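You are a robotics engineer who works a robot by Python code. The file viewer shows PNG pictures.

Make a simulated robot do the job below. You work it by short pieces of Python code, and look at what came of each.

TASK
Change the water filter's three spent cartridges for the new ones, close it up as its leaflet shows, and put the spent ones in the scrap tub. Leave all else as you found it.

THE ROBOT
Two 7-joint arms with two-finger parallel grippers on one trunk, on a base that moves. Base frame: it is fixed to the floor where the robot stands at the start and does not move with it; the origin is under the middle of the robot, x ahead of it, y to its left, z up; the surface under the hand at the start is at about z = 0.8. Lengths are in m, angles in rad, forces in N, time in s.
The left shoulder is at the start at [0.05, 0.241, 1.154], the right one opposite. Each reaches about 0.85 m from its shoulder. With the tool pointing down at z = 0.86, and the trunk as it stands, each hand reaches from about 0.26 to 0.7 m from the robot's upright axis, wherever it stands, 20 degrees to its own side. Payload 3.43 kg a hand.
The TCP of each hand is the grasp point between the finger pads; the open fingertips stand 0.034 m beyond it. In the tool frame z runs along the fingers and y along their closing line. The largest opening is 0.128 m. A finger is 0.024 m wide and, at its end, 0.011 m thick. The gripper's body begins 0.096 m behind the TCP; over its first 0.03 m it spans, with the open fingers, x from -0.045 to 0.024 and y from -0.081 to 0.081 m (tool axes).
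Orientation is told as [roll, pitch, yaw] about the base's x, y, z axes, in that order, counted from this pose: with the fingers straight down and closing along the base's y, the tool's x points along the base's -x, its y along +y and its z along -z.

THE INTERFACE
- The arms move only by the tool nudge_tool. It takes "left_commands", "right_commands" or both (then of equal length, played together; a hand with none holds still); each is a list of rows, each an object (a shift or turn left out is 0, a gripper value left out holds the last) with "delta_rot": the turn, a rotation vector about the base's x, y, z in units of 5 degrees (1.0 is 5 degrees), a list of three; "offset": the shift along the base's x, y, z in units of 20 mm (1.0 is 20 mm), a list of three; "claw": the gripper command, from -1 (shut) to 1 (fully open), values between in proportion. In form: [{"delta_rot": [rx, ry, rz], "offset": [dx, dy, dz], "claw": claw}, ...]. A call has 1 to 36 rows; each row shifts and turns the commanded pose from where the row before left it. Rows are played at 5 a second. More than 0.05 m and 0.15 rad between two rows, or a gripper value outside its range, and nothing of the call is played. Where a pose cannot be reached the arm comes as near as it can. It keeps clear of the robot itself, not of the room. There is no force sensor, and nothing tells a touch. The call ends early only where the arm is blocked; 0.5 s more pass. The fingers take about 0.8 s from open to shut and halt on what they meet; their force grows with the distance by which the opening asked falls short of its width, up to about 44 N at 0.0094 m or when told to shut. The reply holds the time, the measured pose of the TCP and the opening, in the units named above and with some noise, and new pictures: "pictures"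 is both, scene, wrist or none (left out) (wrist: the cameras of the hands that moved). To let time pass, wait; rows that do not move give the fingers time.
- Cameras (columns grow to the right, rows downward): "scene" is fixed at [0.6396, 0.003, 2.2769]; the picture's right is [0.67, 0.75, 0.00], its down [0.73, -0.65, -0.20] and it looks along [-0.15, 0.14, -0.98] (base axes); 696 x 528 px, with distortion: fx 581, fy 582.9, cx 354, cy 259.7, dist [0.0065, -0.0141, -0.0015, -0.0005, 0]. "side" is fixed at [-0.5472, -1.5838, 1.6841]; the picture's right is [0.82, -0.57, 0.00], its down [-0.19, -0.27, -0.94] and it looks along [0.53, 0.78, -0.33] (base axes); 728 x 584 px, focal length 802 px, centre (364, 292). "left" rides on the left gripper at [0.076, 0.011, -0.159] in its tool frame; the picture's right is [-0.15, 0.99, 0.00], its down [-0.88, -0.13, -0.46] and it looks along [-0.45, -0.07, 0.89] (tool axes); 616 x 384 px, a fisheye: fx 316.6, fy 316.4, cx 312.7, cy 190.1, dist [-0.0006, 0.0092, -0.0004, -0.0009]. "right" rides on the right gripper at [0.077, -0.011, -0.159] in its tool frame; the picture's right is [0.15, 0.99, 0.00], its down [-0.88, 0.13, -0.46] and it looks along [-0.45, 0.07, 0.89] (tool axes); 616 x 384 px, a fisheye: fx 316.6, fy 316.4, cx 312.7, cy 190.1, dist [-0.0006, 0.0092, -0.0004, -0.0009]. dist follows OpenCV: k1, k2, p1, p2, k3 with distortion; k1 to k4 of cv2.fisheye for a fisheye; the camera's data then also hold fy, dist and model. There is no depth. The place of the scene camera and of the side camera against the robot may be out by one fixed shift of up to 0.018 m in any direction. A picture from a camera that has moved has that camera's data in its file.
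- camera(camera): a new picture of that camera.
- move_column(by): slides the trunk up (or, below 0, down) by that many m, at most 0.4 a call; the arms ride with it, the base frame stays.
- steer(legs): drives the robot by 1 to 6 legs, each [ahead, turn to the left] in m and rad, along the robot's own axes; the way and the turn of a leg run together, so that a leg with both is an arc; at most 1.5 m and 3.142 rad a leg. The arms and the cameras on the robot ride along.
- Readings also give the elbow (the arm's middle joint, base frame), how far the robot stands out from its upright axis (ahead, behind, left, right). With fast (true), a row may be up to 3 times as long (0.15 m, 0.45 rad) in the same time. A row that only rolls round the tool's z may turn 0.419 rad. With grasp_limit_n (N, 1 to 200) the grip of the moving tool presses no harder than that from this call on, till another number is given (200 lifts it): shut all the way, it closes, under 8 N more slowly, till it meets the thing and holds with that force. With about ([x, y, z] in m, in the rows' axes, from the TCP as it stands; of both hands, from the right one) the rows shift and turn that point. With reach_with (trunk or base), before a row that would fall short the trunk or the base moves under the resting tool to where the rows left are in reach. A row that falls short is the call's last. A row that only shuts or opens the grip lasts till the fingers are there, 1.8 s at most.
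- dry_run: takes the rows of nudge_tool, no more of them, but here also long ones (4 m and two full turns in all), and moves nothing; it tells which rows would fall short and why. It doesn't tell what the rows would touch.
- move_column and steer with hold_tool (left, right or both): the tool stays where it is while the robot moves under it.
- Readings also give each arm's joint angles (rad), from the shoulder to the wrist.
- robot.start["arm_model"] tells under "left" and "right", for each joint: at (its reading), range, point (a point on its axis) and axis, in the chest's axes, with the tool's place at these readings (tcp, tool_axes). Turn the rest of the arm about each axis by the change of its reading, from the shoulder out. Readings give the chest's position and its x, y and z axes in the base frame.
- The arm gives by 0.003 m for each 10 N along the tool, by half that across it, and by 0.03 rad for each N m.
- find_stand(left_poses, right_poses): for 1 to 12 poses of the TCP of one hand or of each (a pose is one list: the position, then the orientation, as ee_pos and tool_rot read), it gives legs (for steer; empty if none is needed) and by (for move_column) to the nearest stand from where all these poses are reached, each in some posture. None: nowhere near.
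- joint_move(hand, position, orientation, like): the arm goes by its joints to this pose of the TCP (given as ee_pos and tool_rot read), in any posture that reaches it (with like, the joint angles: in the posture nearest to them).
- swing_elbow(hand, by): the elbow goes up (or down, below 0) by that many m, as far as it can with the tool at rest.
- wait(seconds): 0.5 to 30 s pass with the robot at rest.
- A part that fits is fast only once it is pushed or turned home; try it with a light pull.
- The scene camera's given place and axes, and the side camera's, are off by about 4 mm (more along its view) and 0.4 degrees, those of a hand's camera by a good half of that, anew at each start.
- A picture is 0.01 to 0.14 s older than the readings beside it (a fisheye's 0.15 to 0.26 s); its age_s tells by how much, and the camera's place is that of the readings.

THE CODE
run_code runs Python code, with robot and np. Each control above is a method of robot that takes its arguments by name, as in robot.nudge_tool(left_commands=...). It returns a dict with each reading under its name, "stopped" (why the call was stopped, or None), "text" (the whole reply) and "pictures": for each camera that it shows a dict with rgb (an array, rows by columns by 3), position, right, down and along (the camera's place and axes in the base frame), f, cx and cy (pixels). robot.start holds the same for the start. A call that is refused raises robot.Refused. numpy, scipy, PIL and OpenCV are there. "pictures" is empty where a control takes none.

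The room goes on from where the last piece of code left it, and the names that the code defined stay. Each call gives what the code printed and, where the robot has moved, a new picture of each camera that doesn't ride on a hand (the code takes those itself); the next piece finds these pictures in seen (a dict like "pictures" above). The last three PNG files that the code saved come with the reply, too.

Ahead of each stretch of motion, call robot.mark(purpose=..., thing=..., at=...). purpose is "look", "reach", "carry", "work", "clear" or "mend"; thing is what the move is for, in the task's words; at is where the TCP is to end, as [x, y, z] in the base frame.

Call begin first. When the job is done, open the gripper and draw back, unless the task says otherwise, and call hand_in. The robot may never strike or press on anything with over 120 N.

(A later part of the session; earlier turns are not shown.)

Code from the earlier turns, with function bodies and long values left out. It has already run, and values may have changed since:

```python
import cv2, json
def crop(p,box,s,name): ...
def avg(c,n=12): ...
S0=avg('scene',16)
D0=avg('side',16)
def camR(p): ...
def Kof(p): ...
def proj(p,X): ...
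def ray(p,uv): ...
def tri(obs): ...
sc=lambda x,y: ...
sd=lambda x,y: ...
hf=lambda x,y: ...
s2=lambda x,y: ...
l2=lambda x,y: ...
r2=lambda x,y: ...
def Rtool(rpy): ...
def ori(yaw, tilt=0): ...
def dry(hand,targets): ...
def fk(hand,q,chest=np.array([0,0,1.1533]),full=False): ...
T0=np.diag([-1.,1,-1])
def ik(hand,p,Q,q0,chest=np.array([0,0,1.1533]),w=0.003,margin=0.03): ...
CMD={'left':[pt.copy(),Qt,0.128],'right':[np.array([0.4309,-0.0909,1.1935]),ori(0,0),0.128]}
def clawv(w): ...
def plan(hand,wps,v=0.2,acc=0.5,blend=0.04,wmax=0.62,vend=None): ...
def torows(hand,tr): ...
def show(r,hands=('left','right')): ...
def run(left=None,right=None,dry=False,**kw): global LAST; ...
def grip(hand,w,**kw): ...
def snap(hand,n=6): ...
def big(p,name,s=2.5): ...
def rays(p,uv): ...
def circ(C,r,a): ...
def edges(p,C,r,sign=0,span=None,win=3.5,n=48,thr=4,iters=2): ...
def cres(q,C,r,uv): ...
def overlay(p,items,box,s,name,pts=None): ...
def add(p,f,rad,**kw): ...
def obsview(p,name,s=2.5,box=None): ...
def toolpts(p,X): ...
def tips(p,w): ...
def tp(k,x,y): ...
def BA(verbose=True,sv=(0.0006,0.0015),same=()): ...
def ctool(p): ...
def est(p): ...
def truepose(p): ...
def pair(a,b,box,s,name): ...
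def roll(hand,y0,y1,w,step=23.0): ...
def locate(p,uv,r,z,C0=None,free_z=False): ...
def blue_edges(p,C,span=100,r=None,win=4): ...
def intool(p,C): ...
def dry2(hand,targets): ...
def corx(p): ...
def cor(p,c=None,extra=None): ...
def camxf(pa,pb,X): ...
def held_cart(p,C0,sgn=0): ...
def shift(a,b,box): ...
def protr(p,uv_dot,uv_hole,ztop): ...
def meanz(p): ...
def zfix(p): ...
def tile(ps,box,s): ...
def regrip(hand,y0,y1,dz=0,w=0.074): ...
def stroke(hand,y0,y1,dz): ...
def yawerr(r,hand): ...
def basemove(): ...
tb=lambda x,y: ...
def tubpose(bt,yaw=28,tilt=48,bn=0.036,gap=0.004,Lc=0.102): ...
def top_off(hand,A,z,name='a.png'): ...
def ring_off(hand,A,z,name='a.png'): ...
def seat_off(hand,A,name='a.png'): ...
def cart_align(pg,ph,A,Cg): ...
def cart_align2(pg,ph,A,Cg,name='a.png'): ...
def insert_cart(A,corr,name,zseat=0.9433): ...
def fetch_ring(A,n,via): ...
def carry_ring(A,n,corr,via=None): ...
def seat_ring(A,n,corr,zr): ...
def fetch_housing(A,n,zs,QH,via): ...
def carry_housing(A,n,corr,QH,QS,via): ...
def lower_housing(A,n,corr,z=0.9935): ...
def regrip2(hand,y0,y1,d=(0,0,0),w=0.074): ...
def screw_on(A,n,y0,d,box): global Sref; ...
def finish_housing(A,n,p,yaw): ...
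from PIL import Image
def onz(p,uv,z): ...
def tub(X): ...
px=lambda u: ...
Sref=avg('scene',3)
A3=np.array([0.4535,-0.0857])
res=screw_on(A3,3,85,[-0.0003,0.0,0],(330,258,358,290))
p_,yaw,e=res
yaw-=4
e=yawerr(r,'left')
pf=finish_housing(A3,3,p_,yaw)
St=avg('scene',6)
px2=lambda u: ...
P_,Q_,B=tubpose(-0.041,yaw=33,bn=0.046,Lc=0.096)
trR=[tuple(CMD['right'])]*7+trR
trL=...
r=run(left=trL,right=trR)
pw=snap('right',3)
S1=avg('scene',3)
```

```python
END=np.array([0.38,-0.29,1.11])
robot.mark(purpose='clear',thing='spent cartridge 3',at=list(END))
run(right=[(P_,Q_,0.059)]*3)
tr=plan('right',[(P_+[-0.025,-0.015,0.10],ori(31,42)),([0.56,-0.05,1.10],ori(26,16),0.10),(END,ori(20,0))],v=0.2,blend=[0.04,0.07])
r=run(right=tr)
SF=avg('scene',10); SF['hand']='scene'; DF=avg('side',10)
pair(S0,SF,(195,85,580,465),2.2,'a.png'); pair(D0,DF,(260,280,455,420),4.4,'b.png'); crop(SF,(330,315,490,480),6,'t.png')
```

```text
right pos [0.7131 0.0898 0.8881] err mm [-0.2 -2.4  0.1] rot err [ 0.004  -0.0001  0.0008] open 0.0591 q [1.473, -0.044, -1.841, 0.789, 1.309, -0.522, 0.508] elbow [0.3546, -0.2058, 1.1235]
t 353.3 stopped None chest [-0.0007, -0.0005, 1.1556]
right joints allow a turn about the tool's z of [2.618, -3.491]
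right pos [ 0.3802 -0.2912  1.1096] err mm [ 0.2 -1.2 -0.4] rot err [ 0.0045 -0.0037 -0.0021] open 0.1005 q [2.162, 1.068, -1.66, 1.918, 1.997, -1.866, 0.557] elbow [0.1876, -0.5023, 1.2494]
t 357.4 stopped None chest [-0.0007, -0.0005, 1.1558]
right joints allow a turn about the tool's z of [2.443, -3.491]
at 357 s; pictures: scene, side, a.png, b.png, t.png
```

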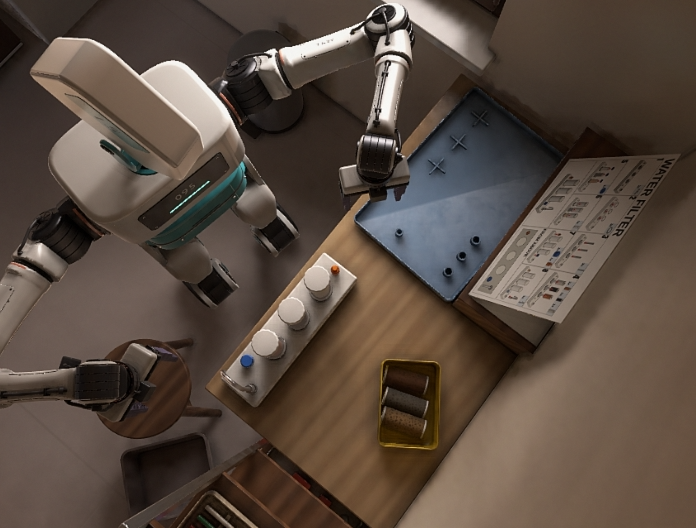

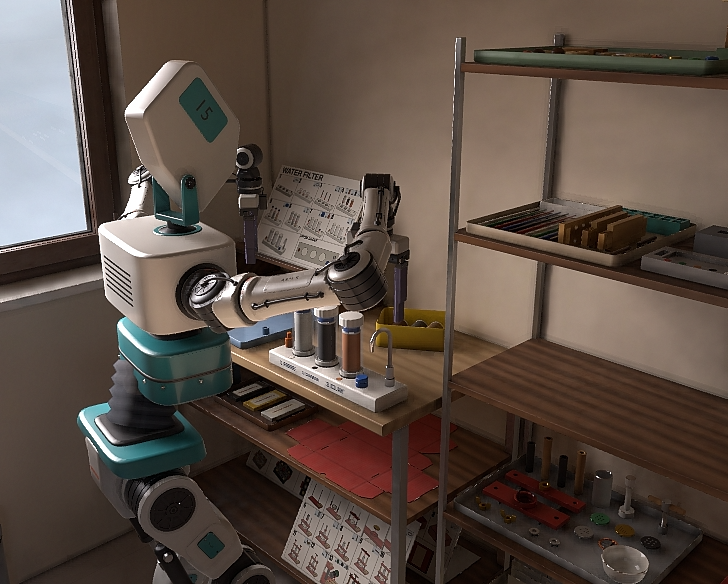

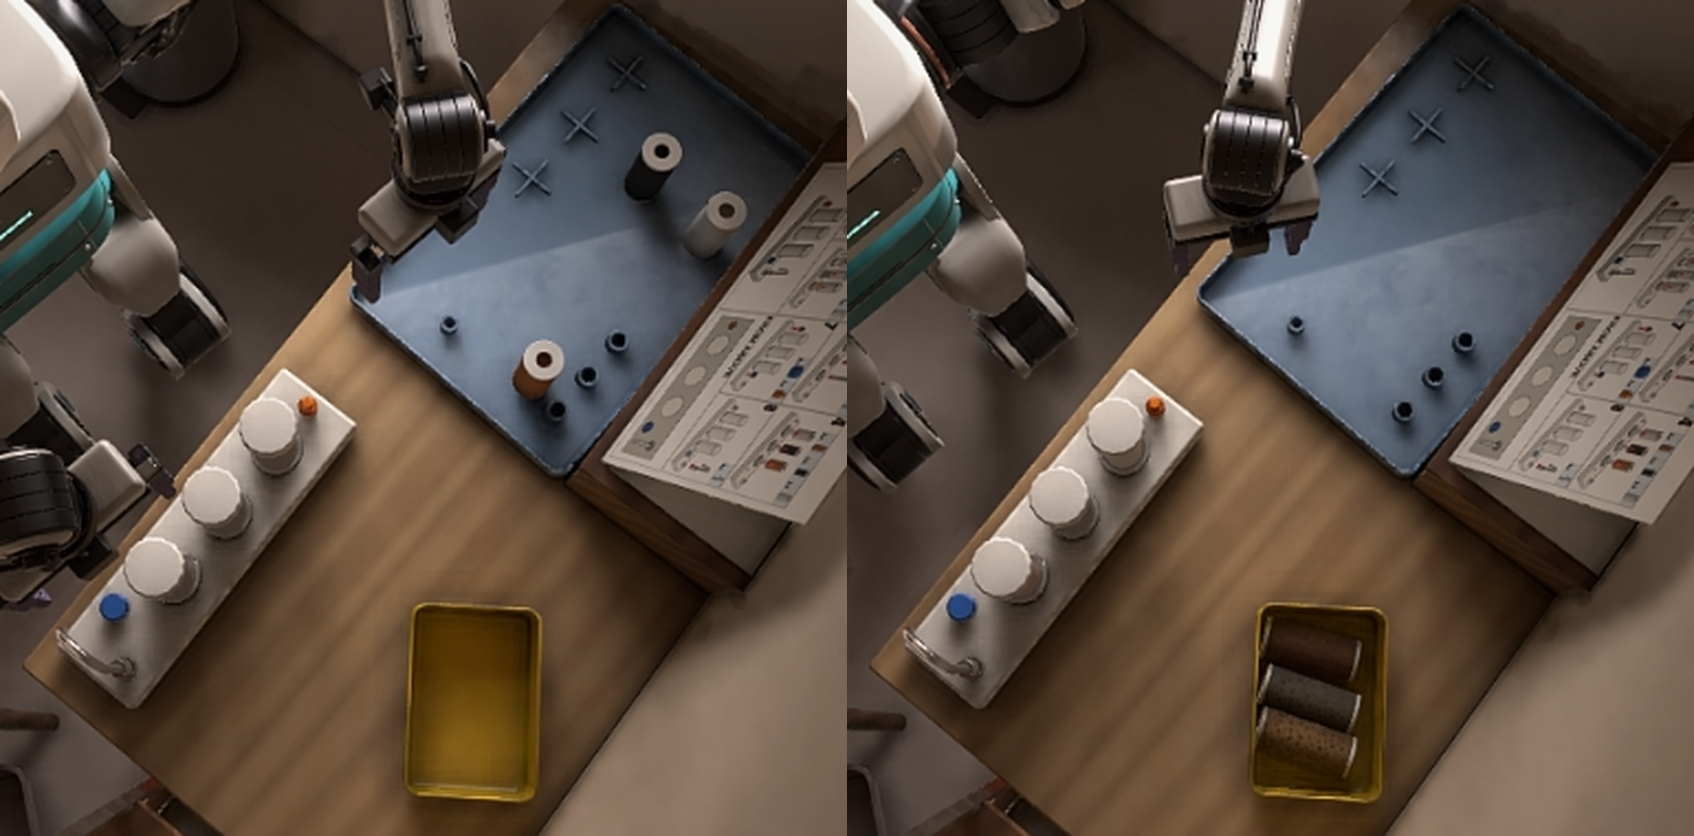

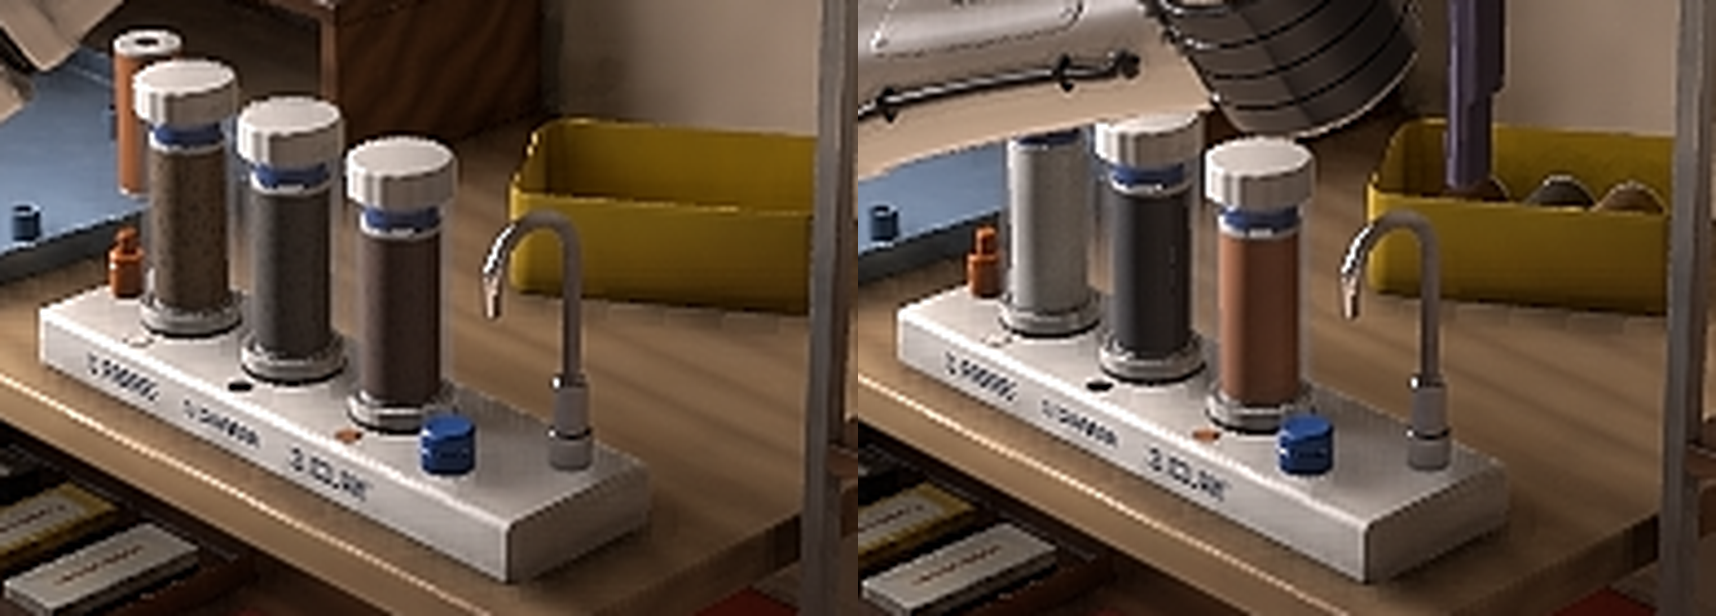

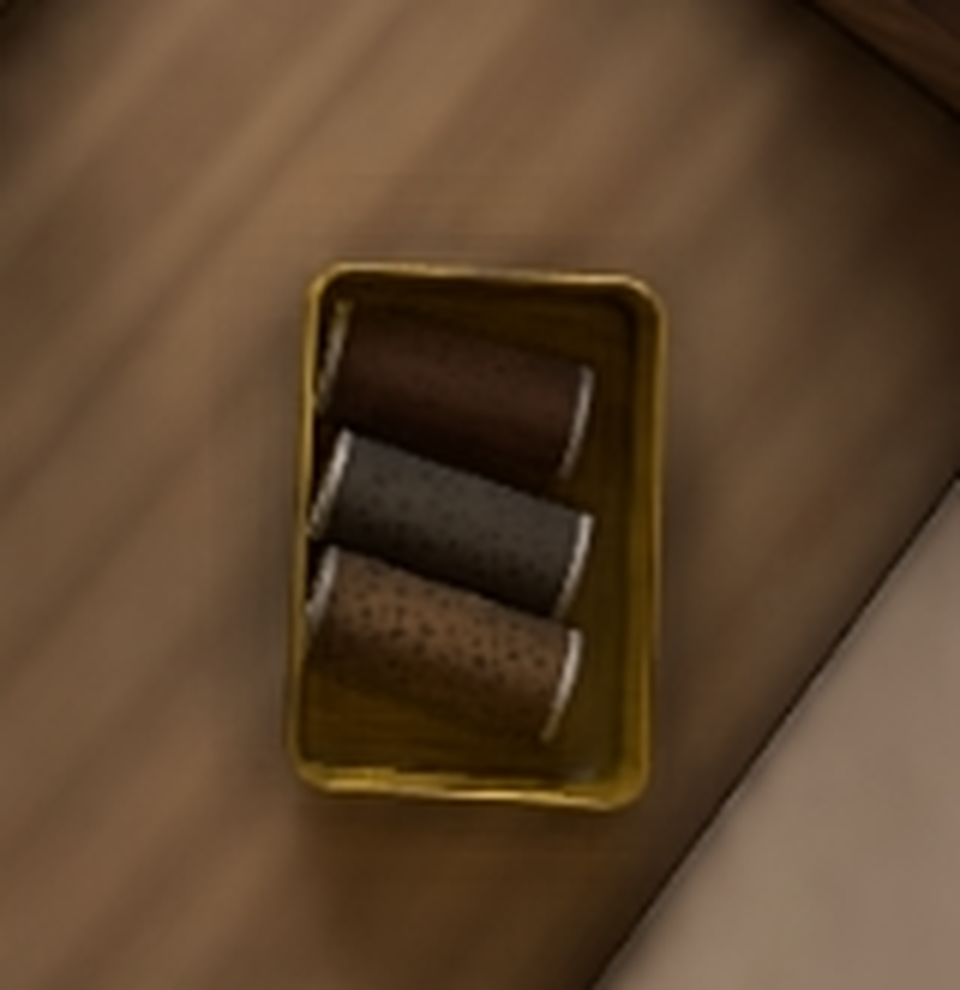

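```python
SF=avg('scene',24)
src=np.float32([[561,160],[679,154],[560,322],[469,294]])  # bottom-left, top-left, top-right, bottom-right of the sheet
dst=np.float32([[0,1000],[0,0],[1400,0],[1400,1000]])
H=cv2.getPerspectiveTransform(src,dst)
im=cv2.warpPerspective(SF['rgb'],H,(1400,1000),flags=cv2.INTER_LANCZOS4).astype(float)
Image.fromarray(np.clip(im*1.9,0,255).astype(np.uint8)).save('a.png')
DF=avg('side',16); crop(DF,(255,160,380,280),9,'b.png')
print('filter shift px',shift(S0,SF,(325,255,355,290)),'tub',shift(S0,SF,(432,358,446,452)))
```

```text
filter shift px [0.1751 0.1765] tub [-0.0562  0.3047]
at 357 s; pictures: a.png, b.png
```

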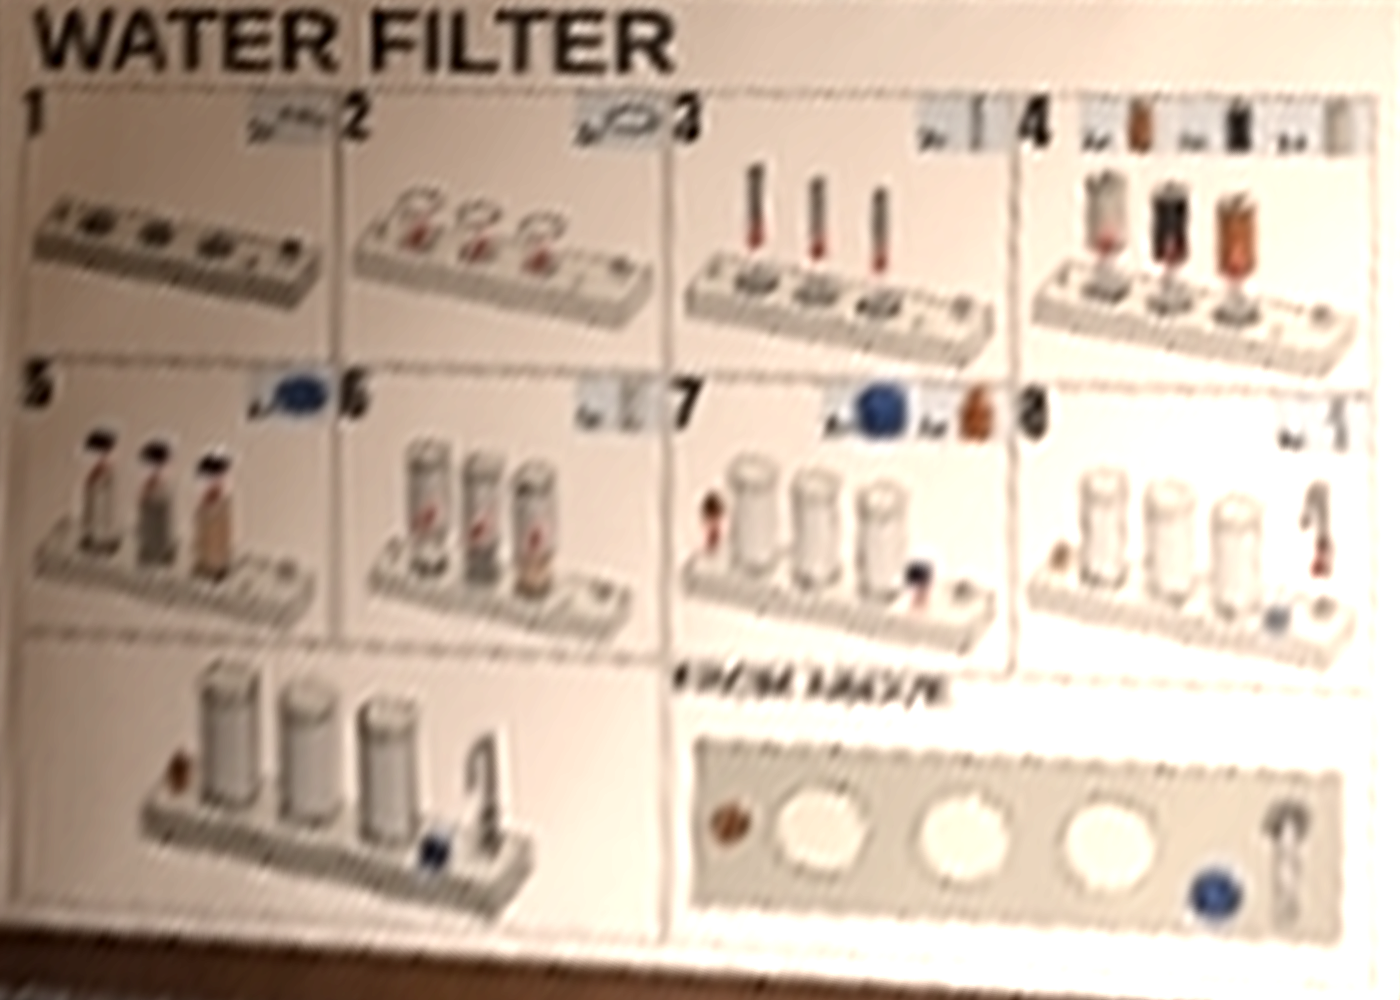

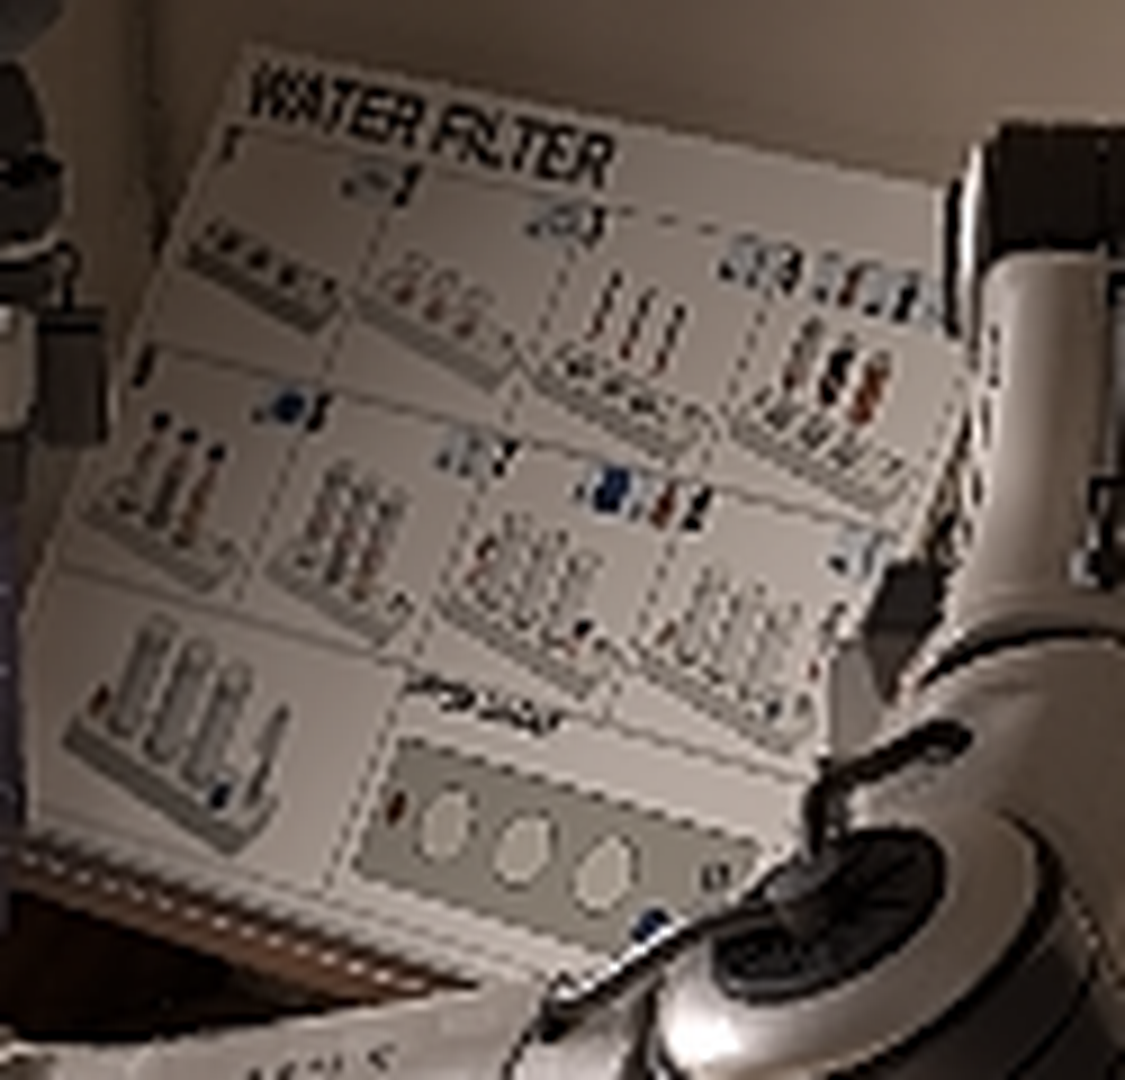

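Request:
hand_in()

```text
Handed in.
```

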